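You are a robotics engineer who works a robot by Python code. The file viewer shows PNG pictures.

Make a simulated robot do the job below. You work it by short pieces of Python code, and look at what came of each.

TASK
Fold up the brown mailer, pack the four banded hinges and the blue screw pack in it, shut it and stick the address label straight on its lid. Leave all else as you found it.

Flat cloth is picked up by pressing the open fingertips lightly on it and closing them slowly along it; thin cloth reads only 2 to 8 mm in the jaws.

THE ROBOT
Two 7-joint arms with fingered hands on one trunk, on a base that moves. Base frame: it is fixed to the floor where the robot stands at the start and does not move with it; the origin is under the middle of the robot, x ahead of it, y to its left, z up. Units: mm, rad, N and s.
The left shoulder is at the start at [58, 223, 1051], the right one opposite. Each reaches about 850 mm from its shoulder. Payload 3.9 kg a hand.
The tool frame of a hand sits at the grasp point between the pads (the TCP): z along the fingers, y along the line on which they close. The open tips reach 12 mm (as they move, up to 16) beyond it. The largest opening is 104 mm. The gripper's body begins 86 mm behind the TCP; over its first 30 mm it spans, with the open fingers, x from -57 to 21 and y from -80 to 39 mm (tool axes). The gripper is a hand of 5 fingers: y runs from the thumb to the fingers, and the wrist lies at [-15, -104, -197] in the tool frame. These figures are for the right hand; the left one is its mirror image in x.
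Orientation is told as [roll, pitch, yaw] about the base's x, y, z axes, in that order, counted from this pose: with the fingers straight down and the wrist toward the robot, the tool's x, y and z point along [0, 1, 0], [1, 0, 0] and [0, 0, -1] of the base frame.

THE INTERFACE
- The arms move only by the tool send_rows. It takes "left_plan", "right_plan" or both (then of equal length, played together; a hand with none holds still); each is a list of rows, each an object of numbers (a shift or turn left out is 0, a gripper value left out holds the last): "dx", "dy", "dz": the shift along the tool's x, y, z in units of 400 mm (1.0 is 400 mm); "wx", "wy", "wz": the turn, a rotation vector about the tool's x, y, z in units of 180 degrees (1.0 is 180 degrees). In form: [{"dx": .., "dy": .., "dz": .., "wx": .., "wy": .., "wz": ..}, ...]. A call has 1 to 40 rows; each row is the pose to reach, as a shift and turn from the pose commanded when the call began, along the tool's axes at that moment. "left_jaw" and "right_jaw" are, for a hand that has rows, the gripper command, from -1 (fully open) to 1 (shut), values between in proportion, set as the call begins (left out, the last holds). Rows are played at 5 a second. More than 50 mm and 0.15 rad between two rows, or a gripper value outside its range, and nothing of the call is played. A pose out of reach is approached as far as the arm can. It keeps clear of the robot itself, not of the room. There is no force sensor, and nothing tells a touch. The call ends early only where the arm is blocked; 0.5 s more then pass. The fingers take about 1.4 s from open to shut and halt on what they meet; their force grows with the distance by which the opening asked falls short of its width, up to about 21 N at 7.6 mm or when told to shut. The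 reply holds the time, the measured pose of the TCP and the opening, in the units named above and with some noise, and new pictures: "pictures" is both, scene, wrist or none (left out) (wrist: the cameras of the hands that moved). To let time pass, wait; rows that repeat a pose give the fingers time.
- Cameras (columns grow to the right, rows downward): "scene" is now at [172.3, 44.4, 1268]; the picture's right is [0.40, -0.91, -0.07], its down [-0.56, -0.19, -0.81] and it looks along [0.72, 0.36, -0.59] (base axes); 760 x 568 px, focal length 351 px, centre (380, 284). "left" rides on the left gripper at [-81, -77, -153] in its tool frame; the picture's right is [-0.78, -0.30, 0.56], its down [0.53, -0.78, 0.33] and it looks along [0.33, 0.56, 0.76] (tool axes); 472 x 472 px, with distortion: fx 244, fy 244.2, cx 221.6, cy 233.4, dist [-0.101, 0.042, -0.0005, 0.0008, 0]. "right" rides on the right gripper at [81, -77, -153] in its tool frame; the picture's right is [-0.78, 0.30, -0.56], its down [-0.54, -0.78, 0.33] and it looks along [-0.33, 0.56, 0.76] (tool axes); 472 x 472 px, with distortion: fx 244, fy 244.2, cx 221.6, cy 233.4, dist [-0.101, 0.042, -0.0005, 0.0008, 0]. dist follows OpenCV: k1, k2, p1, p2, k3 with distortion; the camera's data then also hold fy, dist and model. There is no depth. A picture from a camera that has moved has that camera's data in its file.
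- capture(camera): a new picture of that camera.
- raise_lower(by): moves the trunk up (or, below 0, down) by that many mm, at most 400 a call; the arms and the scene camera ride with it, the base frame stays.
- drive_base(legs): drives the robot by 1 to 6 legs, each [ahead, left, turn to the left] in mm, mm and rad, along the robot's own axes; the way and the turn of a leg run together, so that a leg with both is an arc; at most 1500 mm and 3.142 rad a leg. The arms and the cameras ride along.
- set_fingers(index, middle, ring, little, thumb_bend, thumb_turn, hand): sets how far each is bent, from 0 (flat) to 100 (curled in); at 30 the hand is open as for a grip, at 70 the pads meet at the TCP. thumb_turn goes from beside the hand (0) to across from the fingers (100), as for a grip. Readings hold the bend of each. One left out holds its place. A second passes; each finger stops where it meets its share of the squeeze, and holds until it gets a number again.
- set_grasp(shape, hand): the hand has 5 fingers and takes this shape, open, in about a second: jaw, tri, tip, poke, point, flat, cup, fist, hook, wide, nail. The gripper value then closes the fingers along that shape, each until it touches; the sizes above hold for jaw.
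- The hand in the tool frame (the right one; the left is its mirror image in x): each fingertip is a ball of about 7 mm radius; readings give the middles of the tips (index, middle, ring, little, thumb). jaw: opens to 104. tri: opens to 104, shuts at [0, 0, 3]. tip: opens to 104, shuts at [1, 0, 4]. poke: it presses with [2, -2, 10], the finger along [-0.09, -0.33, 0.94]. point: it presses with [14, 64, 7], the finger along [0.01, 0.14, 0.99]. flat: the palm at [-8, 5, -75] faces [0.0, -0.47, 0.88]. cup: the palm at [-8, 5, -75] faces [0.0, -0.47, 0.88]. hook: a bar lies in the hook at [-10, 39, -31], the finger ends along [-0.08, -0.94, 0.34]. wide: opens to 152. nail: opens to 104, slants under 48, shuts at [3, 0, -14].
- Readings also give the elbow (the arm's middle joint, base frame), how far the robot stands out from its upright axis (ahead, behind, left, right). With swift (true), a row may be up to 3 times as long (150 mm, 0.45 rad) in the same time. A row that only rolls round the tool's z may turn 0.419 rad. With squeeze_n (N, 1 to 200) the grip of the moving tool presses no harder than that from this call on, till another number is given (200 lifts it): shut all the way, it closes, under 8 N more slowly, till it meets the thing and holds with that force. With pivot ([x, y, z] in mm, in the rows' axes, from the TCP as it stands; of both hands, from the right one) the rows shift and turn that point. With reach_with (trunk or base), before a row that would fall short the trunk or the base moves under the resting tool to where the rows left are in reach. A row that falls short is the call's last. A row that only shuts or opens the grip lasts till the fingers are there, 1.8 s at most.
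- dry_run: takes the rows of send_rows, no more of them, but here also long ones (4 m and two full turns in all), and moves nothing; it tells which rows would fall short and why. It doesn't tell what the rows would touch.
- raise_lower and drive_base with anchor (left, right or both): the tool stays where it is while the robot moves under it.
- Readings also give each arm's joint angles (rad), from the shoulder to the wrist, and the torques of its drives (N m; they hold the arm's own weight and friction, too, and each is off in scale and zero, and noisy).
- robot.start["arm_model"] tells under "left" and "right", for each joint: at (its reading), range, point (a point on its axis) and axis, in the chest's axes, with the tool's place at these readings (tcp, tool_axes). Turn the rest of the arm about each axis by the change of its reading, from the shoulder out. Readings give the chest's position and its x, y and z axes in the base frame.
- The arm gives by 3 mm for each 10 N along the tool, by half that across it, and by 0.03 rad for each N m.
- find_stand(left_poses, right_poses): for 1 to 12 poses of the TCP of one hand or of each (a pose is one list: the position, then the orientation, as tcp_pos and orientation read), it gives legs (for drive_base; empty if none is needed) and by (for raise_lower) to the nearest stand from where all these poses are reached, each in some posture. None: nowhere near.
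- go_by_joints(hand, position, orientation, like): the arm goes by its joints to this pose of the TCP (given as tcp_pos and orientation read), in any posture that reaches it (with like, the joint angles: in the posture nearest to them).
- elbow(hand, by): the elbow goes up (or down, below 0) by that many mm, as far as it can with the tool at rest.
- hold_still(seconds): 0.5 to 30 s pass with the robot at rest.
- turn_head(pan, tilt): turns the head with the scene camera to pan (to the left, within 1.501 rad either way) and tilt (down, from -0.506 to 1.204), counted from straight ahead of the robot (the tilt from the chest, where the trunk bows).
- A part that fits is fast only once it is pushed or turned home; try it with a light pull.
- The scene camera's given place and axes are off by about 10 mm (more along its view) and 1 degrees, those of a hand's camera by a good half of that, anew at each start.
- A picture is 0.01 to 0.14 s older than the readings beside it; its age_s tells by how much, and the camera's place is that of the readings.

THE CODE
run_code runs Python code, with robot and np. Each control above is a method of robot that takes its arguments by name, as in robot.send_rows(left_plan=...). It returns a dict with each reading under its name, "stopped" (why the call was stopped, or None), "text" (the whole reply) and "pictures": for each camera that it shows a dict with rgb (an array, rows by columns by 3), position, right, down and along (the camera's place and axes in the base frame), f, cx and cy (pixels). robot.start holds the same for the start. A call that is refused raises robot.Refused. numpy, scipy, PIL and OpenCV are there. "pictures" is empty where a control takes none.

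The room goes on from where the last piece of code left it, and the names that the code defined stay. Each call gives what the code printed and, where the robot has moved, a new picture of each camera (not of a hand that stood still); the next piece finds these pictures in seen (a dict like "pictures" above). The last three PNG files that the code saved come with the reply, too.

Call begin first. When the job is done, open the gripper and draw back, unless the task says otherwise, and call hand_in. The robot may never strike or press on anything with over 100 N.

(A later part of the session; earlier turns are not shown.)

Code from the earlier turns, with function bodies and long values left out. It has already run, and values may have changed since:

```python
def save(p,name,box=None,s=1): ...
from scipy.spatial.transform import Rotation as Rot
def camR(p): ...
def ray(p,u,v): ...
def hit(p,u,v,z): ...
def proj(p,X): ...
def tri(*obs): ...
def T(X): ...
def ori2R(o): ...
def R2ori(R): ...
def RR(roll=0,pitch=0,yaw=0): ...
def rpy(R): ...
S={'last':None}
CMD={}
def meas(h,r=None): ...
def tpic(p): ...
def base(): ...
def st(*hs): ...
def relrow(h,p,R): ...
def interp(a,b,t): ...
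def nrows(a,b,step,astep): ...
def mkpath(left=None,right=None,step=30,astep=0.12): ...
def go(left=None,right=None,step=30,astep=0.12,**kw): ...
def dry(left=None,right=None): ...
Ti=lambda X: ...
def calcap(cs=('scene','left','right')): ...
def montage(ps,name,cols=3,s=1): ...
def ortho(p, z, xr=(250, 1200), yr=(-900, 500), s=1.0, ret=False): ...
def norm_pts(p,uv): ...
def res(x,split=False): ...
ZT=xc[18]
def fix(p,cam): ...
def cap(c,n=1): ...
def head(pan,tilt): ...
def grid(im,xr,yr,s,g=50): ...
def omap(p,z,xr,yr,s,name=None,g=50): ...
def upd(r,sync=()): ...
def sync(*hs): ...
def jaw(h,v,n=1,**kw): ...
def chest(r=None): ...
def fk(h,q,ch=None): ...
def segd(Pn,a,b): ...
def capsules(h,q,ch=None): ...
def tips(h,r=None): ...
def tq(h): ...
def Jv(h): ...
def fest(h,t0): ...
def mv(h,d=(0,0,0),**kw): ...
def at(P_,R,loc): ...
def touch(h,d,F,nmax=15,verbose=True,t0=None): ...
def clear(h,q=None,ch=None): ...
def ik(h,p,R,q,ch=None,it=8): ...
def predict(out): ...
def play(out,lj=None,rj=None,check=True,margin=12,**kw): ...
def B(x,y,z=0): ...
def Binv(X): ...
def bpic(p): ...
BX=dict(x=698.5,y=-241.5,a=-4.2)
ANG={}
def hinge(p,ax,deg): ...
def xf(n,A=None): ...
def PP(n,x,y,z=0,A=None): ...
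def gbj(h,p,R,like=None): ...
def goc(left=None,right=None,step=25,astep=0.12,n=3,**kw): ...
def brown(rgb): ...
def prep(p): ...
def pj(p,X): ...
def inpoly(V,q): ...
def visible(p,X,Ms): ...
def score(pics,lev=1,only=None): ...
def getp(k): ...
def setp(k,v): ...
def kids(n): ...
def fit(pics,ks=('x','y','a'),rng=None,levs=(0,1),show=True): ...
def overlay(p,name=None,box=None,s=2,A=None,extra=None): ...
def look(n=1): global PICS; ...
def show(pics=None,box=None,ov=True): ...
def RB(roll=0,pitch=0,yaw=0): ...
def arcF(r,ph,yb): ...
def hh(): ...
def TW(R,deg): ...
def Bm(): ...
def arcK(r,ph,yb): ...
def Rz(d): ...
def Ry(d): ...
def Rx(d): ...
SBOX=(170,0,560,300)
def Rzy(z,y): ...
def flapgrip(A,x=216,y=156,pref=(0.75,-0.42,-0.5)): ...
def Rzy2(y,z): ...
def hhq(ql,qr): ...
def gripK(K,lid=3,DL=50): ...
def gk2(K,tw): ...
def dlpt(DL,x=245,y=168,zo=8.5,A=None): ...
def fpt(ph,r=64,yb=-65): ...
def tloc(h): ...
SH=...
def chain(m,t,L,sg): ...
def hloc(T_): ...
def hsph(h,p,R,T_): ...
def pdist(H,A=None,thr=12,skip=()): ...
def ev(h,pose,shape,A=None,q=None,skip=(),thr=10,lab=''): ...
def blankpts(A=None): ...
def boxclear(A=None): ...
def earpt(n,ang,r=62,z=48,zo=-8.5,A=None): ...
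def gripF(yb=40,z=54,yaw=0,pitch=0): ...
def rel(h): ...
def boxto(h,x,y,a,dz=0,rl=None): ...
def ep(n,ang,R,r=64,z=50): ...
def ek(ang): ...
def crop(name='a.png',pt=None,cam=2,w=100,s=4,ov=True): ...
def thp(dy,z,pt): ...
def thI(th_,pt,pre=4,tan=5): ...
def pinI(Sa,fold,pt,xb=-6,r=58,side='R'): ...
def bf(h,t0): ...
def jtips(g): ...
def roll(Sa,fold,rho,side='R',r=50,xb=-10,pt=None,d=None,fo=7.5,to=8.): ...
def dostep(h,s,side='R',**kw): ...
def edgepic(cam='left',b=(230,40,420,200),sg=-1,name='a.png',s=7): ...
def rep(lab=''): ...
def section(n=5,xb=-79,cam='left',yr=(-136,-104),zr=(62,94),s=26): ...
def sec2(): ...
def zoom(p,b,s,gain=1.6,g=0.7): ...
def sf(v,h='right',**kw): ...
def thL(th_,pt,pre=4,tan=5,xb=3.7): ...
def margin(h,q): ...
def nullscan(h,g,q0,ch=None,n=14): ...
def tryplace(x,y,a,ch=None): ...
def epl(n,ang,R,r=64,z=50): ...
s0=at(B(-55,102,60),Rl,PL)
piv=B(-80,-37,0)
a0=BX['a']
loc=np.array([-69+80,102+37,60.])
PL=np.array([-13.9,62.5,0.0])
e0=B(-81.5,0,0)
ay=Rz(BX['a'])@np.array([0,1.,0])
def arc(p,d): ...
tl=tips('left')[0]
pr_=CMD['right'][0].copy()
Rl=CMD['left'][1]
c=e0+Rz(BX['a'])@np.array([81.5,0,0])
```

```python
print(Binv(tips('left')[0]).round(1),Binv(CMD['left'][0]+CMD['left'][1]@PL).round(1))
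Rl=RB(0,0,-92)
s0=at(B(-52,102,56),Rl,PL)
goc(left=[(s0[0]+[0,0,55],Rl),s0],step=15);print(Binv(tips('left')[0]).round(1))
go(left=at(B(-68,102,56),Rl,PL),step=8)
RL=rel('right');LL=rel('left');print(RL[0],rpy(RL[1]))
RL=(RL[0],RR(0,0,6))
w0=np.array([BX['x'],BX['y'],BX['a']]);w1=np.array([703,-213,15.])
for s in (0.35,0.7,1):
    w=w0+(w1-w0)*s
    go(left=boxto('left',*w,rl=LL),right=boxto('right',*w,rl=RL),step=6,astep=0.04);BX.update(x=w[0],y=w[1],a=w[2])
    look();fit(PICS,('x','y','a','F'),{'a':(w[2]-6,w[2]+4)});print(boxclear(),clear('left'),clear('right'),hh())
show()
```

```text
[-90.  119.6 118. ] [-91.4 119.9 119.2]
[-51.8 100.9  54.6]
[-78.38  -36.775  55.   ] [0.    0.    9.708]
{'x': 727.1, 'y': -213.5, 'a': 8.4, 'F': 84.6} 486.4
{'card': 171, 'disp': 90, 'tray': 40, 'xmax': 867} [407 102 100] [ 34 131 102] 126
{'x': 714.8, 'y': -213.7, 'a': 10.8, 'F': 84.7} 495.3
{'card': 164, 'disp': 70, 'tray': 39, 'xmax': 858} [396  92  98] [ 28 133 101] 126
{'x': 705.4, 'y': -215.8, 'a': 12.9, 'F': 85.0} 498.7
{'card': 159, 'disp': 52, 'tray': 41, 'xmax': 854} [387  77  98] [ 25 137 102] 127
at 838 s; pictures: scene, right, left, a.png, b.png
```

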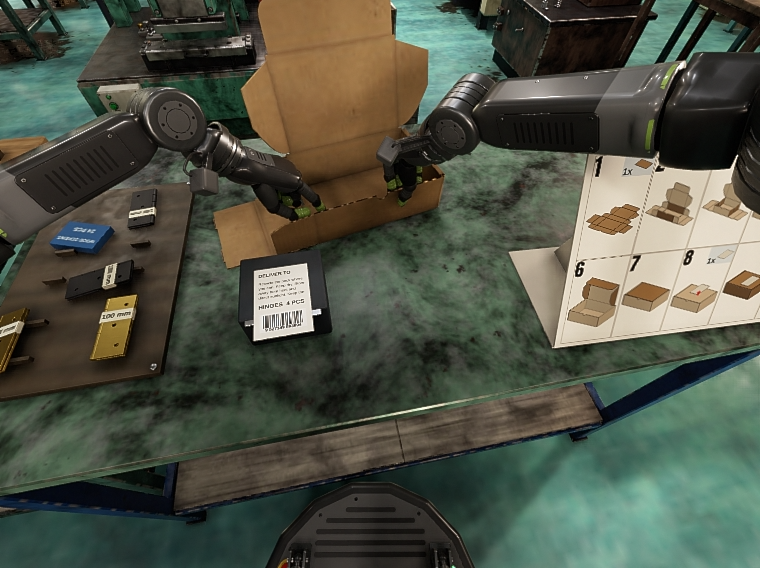

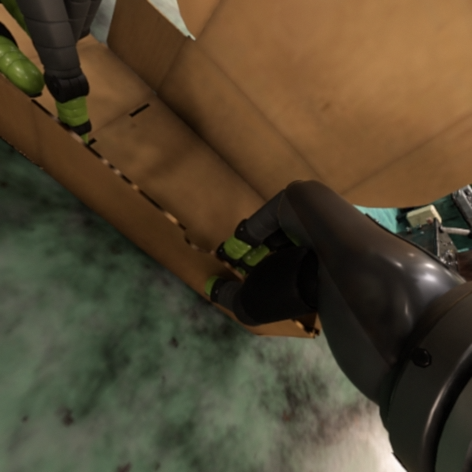

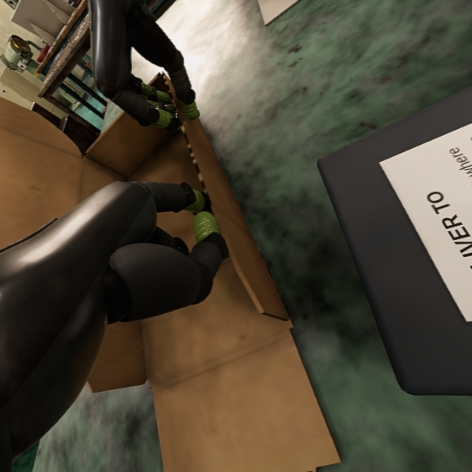

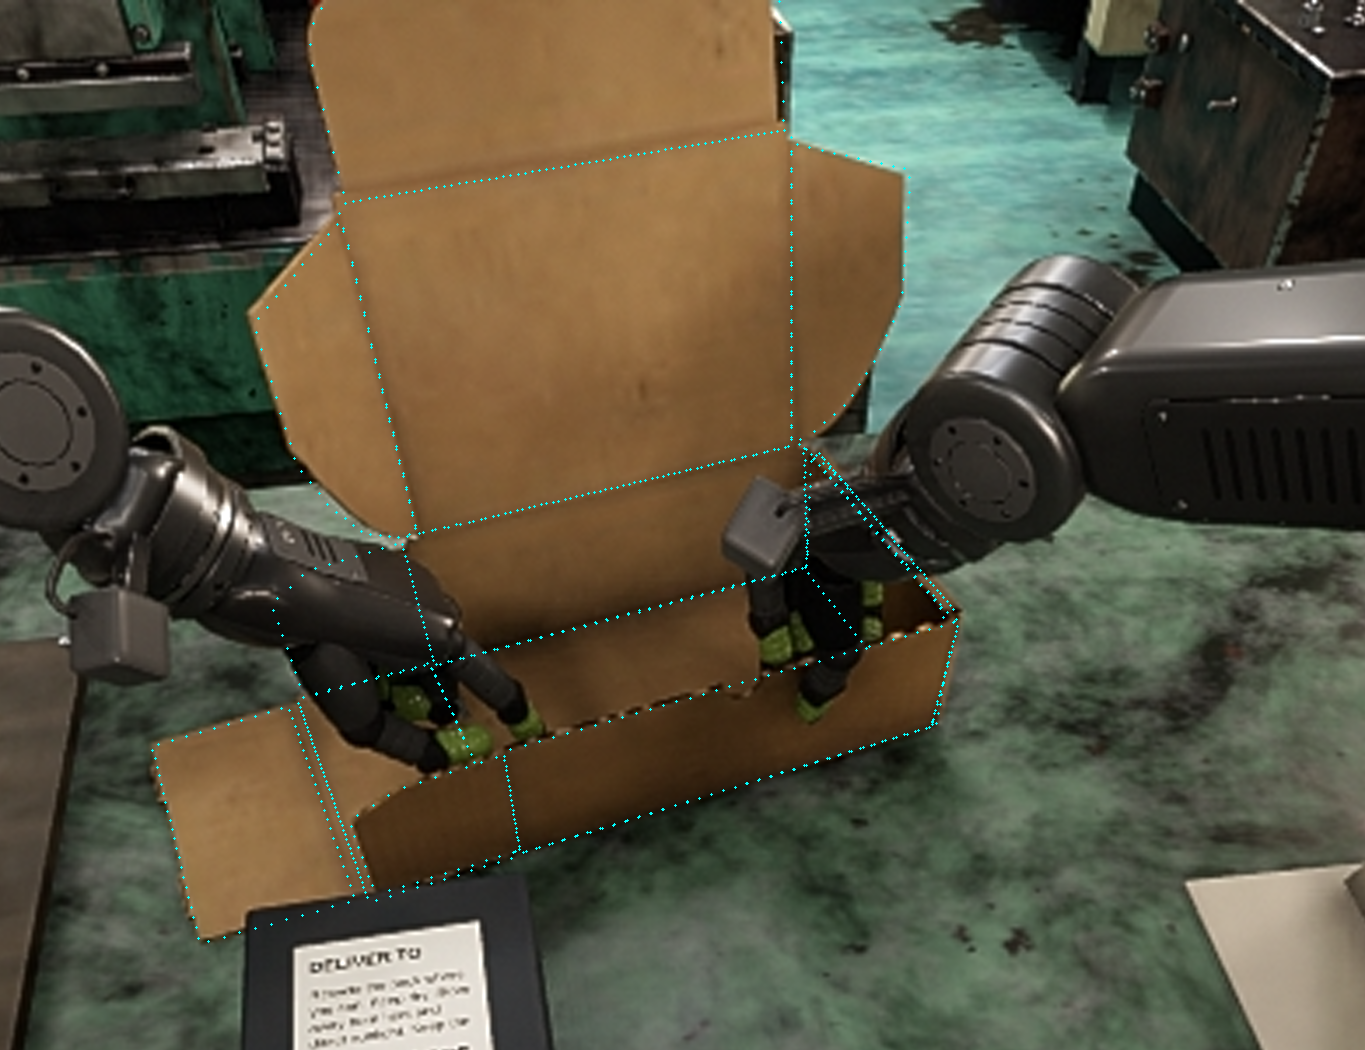

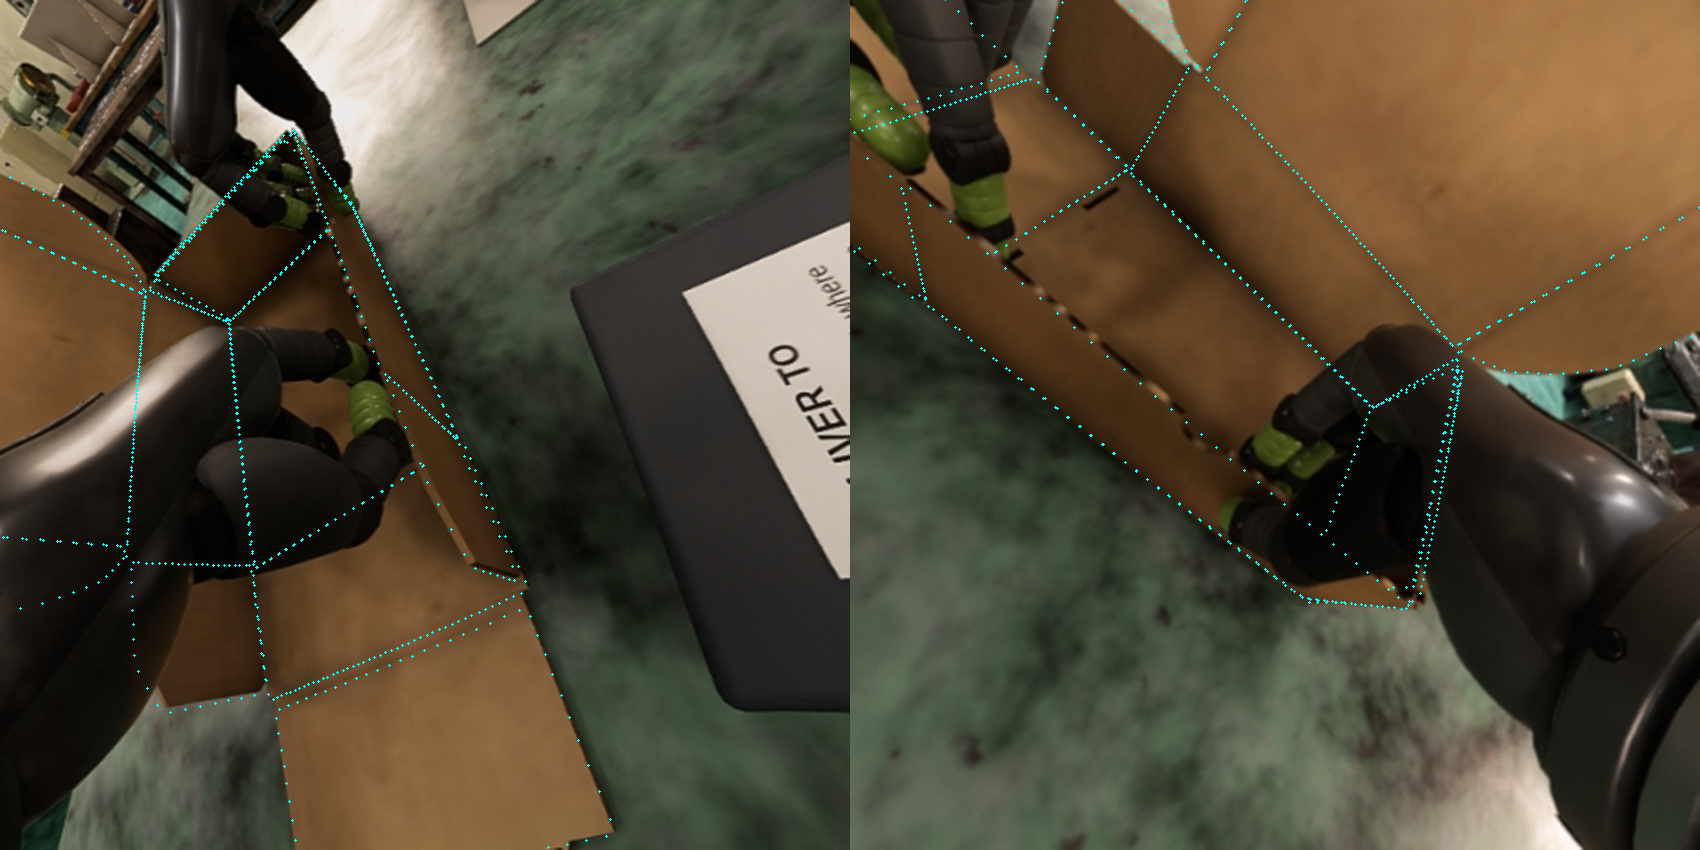

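```python
ux=Rz(BX['a'])@np.array([1.,0,0]);uy=Rz(BX['a'])@np.array([0,1.,0])
print(jaw('right',1,3,squeeze_n=200))
mv('left',ux*14);mv('left',(0,0,55))
mv('right',ux*2);upd(robot.elbow(hand='right',by=50),())
t0r=touch('right',(0,0,-2),9,7)
look();fit(PICS,('x','y','a','F','K','lid','DL'));print(boxclear(),clear('right'),rpy(rel('right')[1]).round(1))
qr=S['last']['right_joint angles'];q=None
for ang,yw,pt in ((-11,-88,-10),(-11,-80,-12),(45,-80,-12),(90,-80,-16),(135,-80,-16)):
    q=ev('left',epl('eFL',ang,RB(0,pt,yw)),'point',dict(ANG,eFL=max(ang,0)),q,(10,),lab='eFL%d'%ang);print(hhq(q,qr))
```

```text
low clearance right [ 24 137 102]
0.0
  low clearance right [ 24 137 102]
  [ 638.759 -268.361  851.444] [851.6 850.6 855.2 868.1 853.1] [-1.5 -0.5  3.2]
  [ 638.759 -268.361  849.444] [852.4 851.4 855.9 868.8 854.3] [-1.8 -1.   6.7]
  [ 638.759 -268.361  847.444] [851.5 850.7 855.4 868.1 852.9] [-3.7 -0.3 11.3]
{'x': 707.5, 'y': -215.2, 'a': 11.9, 'F': 86.8, 'K': 80.2, 'lid': 0.3, 'DL': 40.4} 532.4
{'card': 161, 'disp': 58, 'tray': 40, 'xmax': 862} [ 48 135 101] [0.  0.  9.1]
eFL-11 left [566.   7. 837.] e0.000 [ 1.3  1.  -1.3  1.7  1.9 -0.9 -0.7] [457  31  73] {'eFL': (9, 0), 'disp': (21, 4)}
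196
eFL-11 left [557.   5. 835.] e0.000 [ 1.3  1.1 -1.3  1.8  1.8 -0.7 -0.5] [457  22  68] {'eFL': (9, 0), 'disp': (12, 4)}
198
eFL45 left [618.   8. 839.] e0.000 [ 1.4  1.  -1.3  1.5  1.9 -0.8 -0.7] [478  74  69] {'eFL': (0, 0)}
213
eFL90 left [651. -30. 836.] e0.000 [ 1.3  0.8 -1.2  1.4  1.9 -0.8 -0.7] [462  64  70] {'eFL': (1, 0)}
199
eFL135 left [648. -79. 835.] e0.000 [ 1.4  0.8 -1.3  1.4  1.8 -0.7 -0.6] [418  51  76] {'eFL': (1, 0)}
153
at 844 s; pictures: scene, right, left
```

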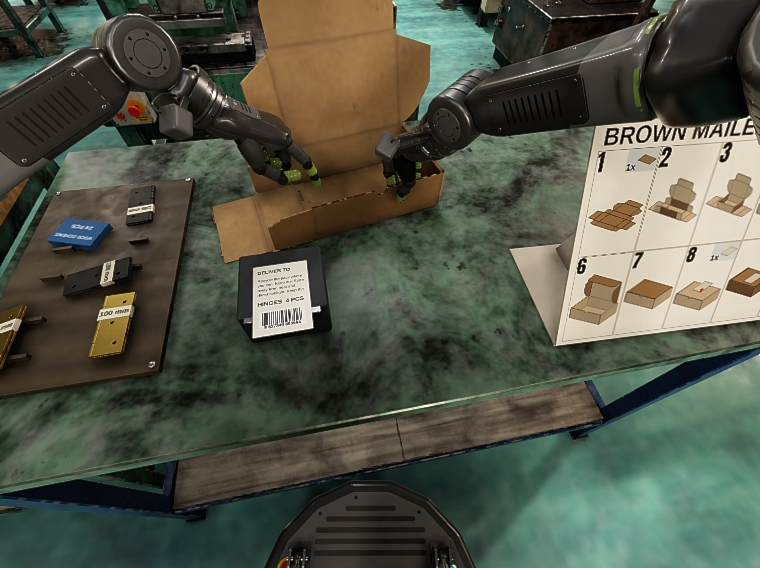

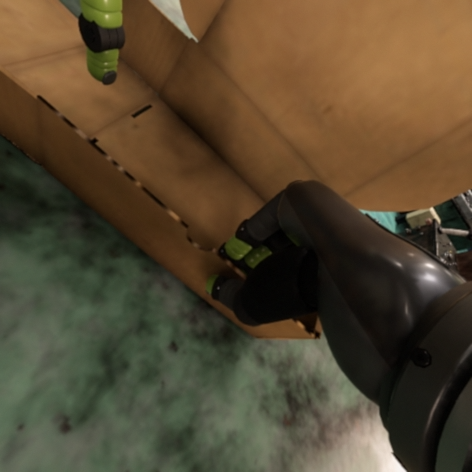

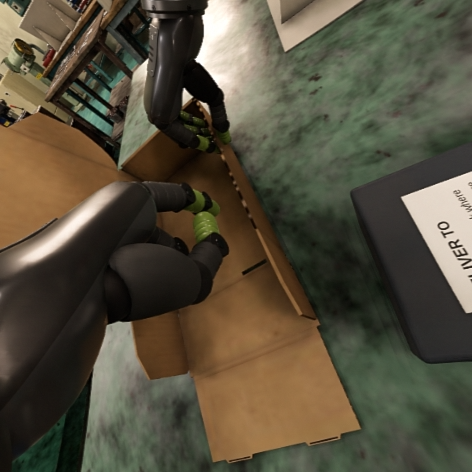

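```python
def Ref(ang): return RB(0,np.interp(ang,[0,90],[-10,-16]),np.interp(ang,[0,60],[-88,-80]))
s0=epl('eFL',-11,Ref(-11))
goc(left=[(s0[0]+[5,0,75],s0[1]),(s0[0]+[0,0,42],s0[1]),s0],n=3,step=18)
print(Binv(tips('left')[0]).round(1),Binv(earpt('eFL',-11,64,50)).round(1))
t0l=tq('left')
for ang in (10,35,60):
    go(left=epl('eFL',ang,Ref(ang)),step=12);print(ang,bf('left',t0l),bf('right',t0r),clear('left'))
look();ANG['eFL']=55;fit(PICS,('x','y','a','F','eFL'),{'eFL':(30,75)});show()
```

```text
[-104.6  182.4   48.7] [-104.8  184.2   49.8]
10 [-0.8 -0.7 -0.3] [-1.7 -0.9 10.5] [469  50  70]
35 [-0.7 -1.2 -1.6] [ 0.5 -0.3  8.3] [479  70  67]
60 [-0.6 -0.3 -2.2] [ 1.3 -3.2  7.8] [476  80  68]
{'x': 712.0, 'y': -219.6, 'a': 8.7, 'F': 87.3, 'eFL': 66.7} 496.6
at 851 s; pictures: scene, left, a.png, b.png
```

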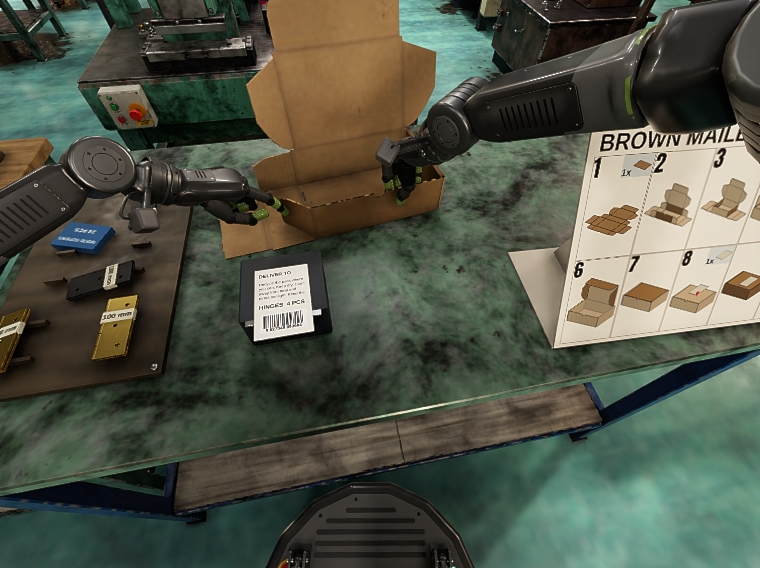

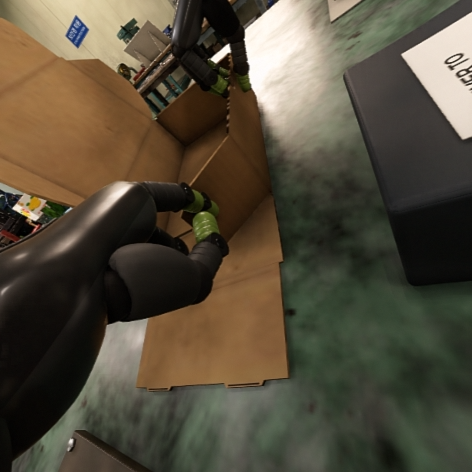

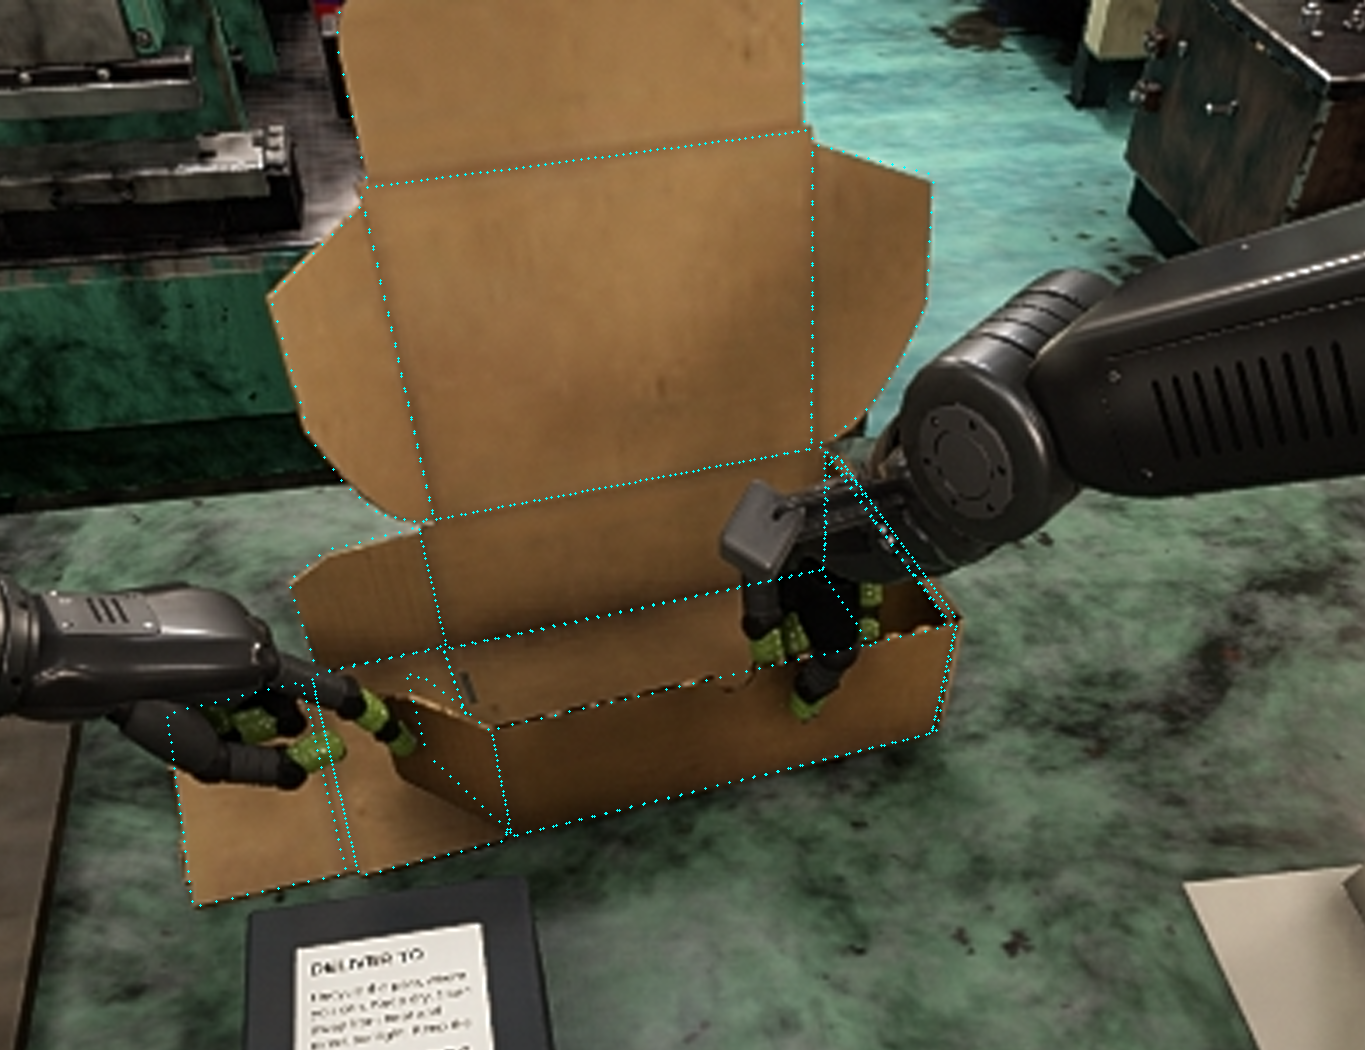

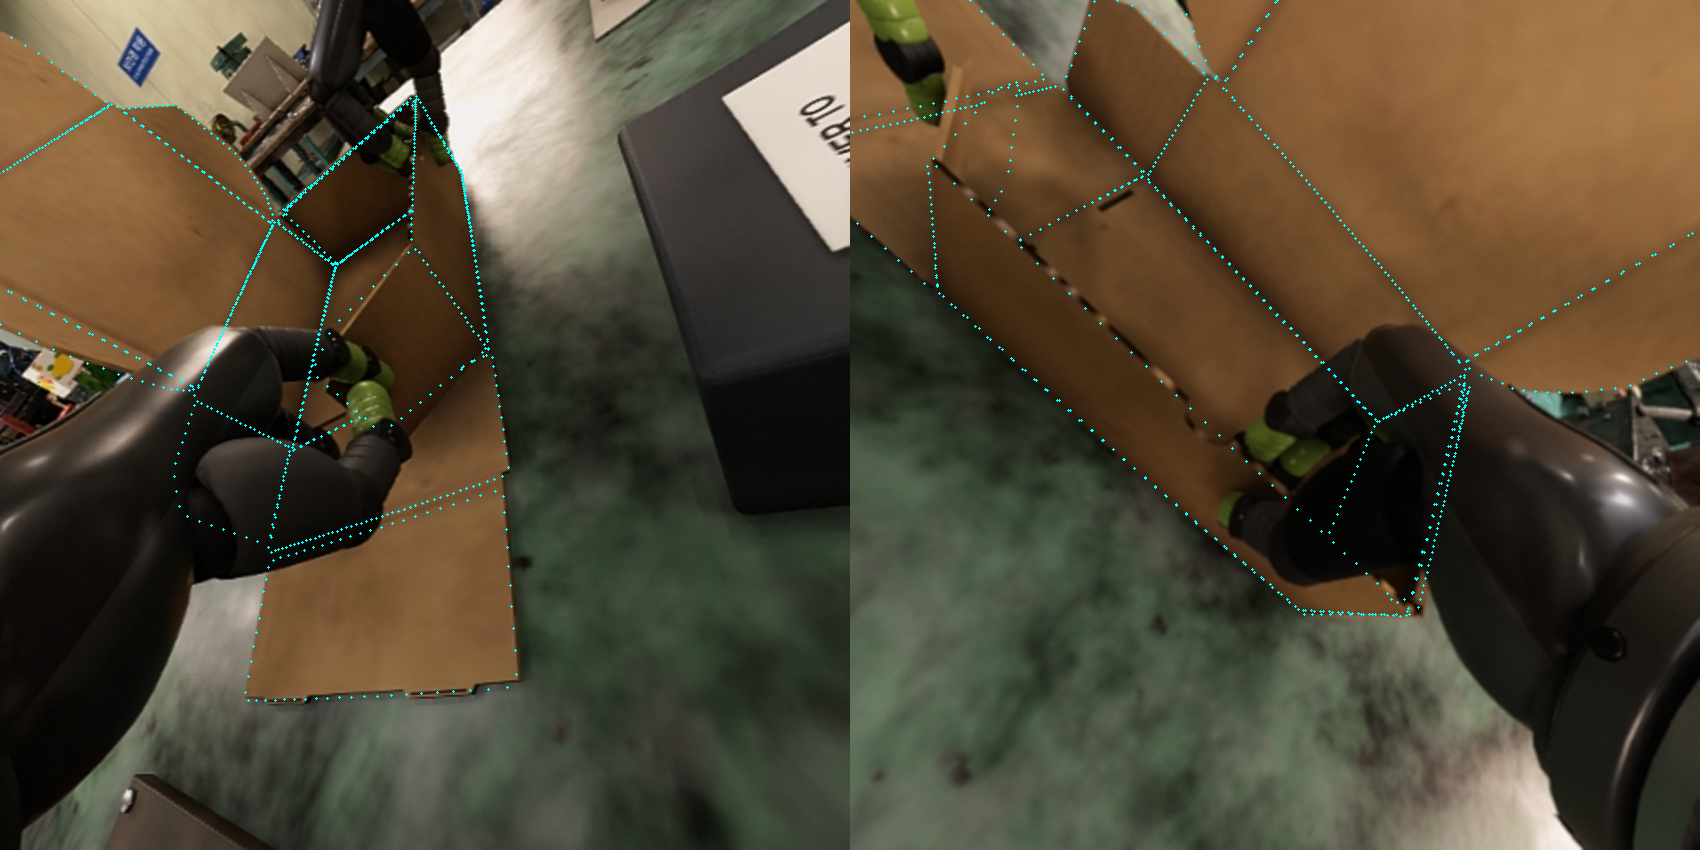

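```python
for ang in (75,95,115):
    go(left=epl('eFL',ang,Ref(ang)),step=12)
look();ANG['eFL']=112;fit(PICS,('x','y','a','F','eFL'),{'eFL':(95,125)})
for ang in (125,136):
    go(left=epl('eFL',ang,Ref(ang)),step=12)
look();fit(PICS,('x','y','a','F','eFL'),{'eFL':(110,145)});im=overlay(PICS[2],None,(0,0,240,200),4)
go(left=[epl('eFL',a_,Ref(a_)) for a_ in (115,95,75,62)],step=12)
look();fit(PICS,('x','y','a','F','eFL'),{'eFL':(70,125)});show();save(im,'c.png')
```

```text
{'x': 709.8, 'y': -218.2, 'a': 8.9, 'F': 87.9, 'eFL': 119.1} 527.0
{'x': 710.5, 'y': -218.6, 'a': 8.8, 'F': 87.3, 'eFL': 139.4} 511.9
{'x': 709.7, 'y': -218.2, 'a': 8.7, 'F': 87.3, 'eFL': 94.8} 552.4
at 859 s; pictures: scene, left, a.png, b.png, c.png
```

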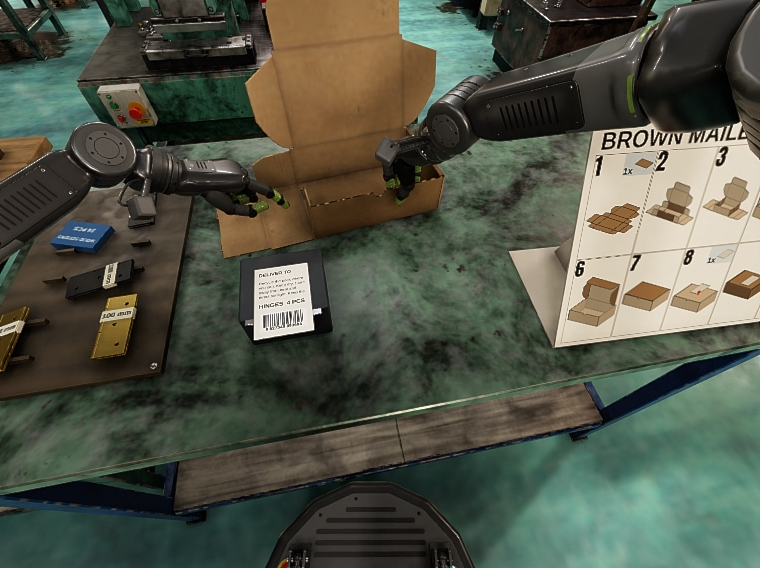

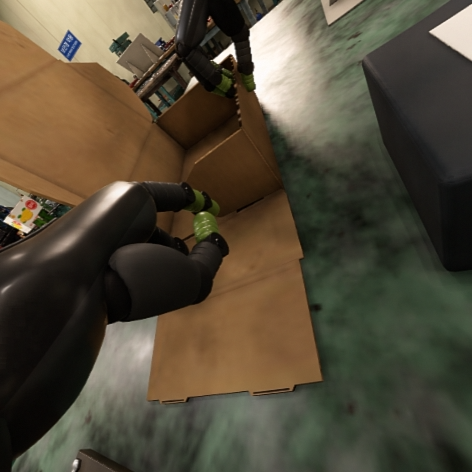

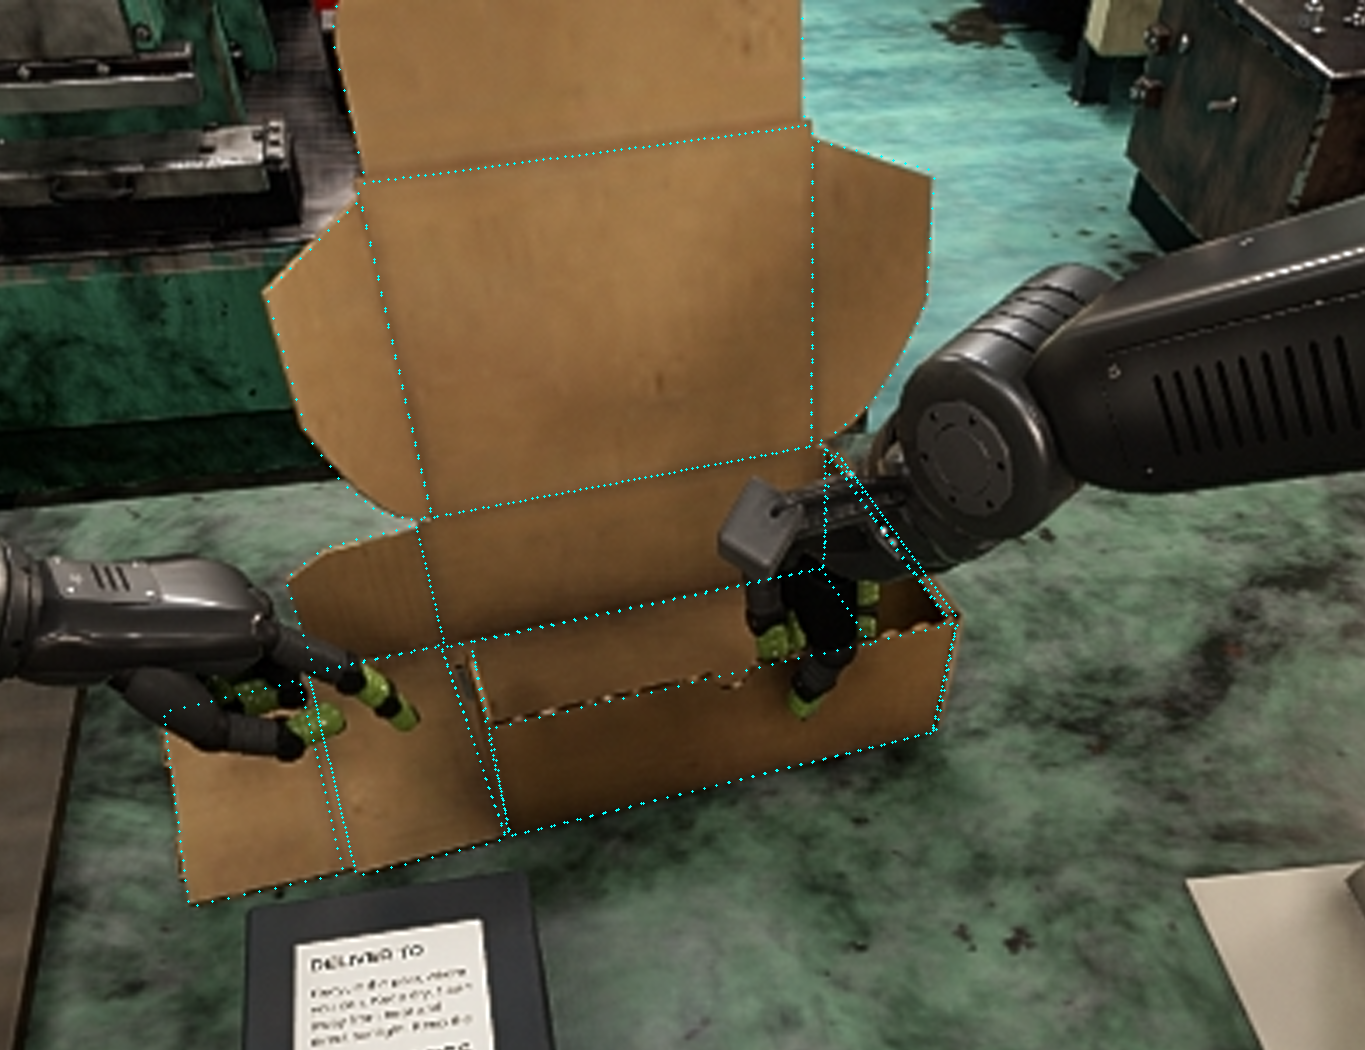

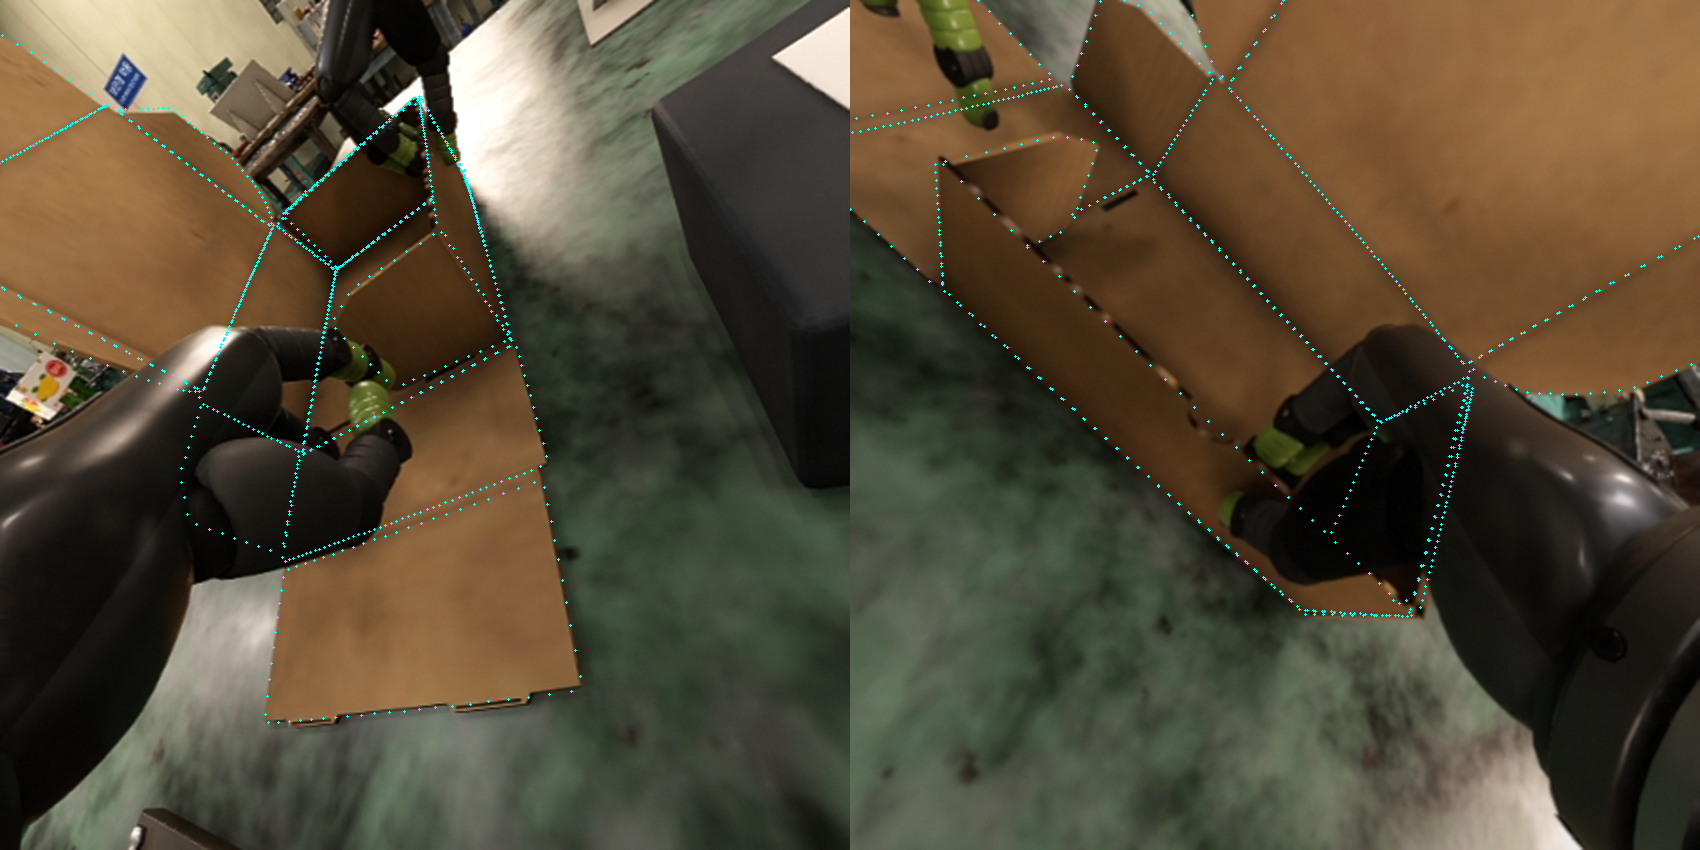

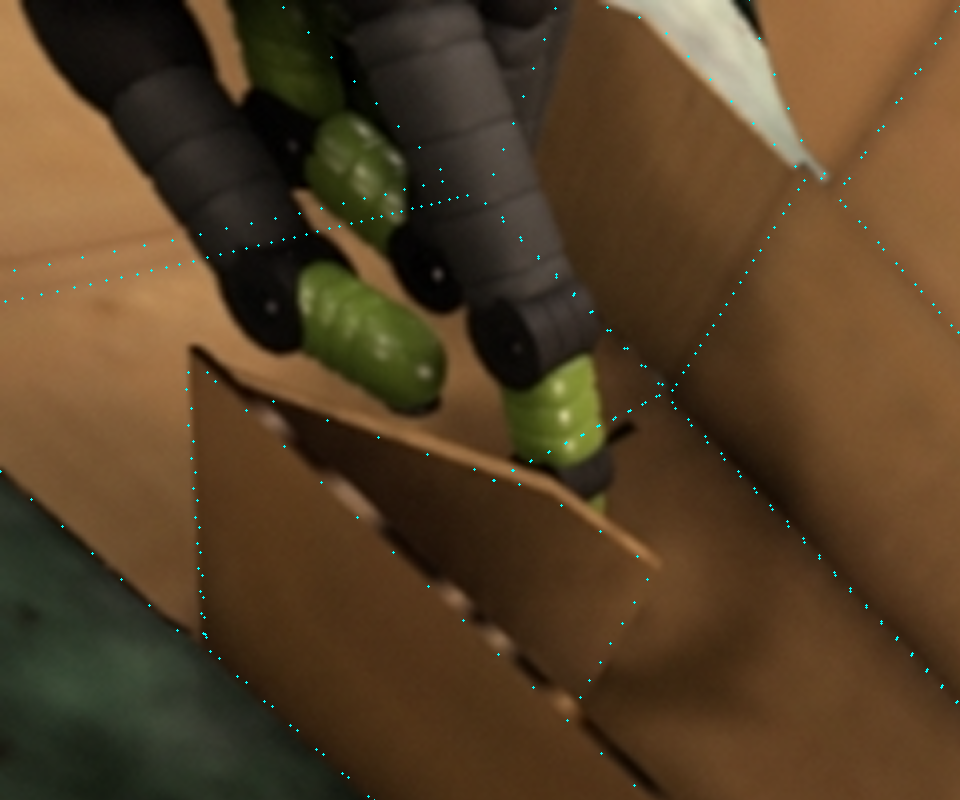

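```python
def lidpt(L,r=100,y=50,zo=8.5): return PP('lid',159.5+r,y,zo,dict(ANG,lid=L))
def lp(L,r=100,y=50): return at(lidpt(L,r,y),RB(0,np.interp(L,[-70,10],[-28,-40]),-30),PL)
q=None;qr=S['last']['right_joint angles']
s0=lp(14)
path=[(CMD['left'][0]+[0,10,85],CMD['left'][1]),(s0[0]+[-25,20,10],s0[1]),s0]
for w in mkpath(left=path,step=50,astep=.3)['left']: q=ev('left',w,'point',q=q);print('  ',hhq(q,qr))
for L in (0,-25,-50,-70):
    q=ev('left',lp(L),'point',dict(ANG,lid=L),q,(10,),lab=str(L));print('  ',hhq(q,qr))
```

```text
left [649.   2. 879.] e0.000 [ 1.4  0.9 -1.2  1.4  1.9 -1.  -0.8] [479 118 103] {}
   211
 left [649.   7. 922.] e0.000 [ 1.5  0.9 -1.2  1.4  2.  -1.  -0.7] [477 144 133] {}
   212
 left [665. -21. 927.] e0.000 [ 1.5  0.9 -1.3  1.5  1.7 -0.7 -0.4] [459 136 133] {}
   195
 left [682. -50. 933.] e0.000 [ 1.5  0.9 -1.4  1.6  1.3 -0.5  0.2] [414 120 136] {}
   154
 left [699. -78. 939.] e0.000 [ 1.4  0.8 -1.2  1.7  0.6 -0.6  0.8] [360 107 106] {}
   99
 left [ 716. -107.  945.] e0.000 [ 1.3  0.6 -1.1  1.7  0.2 -0.9  1.1] [304  91  65] {}
   40
 left [ 741. -127.  935.] e0.000 [ 1.3  0.6 -1.1  1.5  0.2 -0.8  1.1] [290  78  62] {}
   24
0 left [ 764. -122.  937.] e0.000 [ 1.3  0.5 -1.2  1.4  0.2 -0.7  1. ] [299  87  73] {'lid': (4, 0), 'DL': (8, 3)}
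   34
-25 left [ 803. -115.  928.] e0.001 [ 1.4  0.5 -1.2  1.2  0.4 -0.6  0.9] [320 100  93] {'lid': (5, 0), 'DL': (5, 3)}
   62
-50 left [ 832. -110.  902.] e0.001 [ 1.5  0.4 -1.3  1.   0.6 -0.5  0.7] [341 100 101] {'lid': (6, 0), 'DL': (1, 3)}
   90
-70 left [ 845. -107.  873.] e0.001 [ 1.5  0.3 -1.3  0.8  0.8 -0.5  0.6] [354  91  98] {'lid': (6, 2), 'DL': (-7, 3)}
   92
at 859 s; pictures: none, as the robot has not moved
```

```python
s0=lp(10)
path=[(CMD['left'][0]+[0,10,85],CMD['left'][1]),(s0[0]+[-20,30,10],s0[1]),s0]
goc(left=path,step=25,n=3);print(hh())
t0l=tq('left')
for L in (-5,-25,-45):
    go(left=lp(L),step=12);print(L,bf('left',t0l),bf('right',t0r),hh())
look();ANG['lid']=-40;fit(PICS,('x','y','a','K','lid','DL'),{'lid':(-55,-20)});show()
```

```text
23
-5 [-3.   1.3  0.7] [-1.1  1.2  6.9] 37
-25 [-1.5 -0.4  0.2] [0.4 1.5 6. ] 60
-45 [-0.9  0.1  0.9] [0.1 1.5 6.3] 85
{'x': 710.0, 'y': -217.6, 'a': 8.5, 'K': 82.5, 'lid': -48.4, 'DL': 46.0} 578.5
at 869 s; pictures: scene, left, a.png, b.png
```

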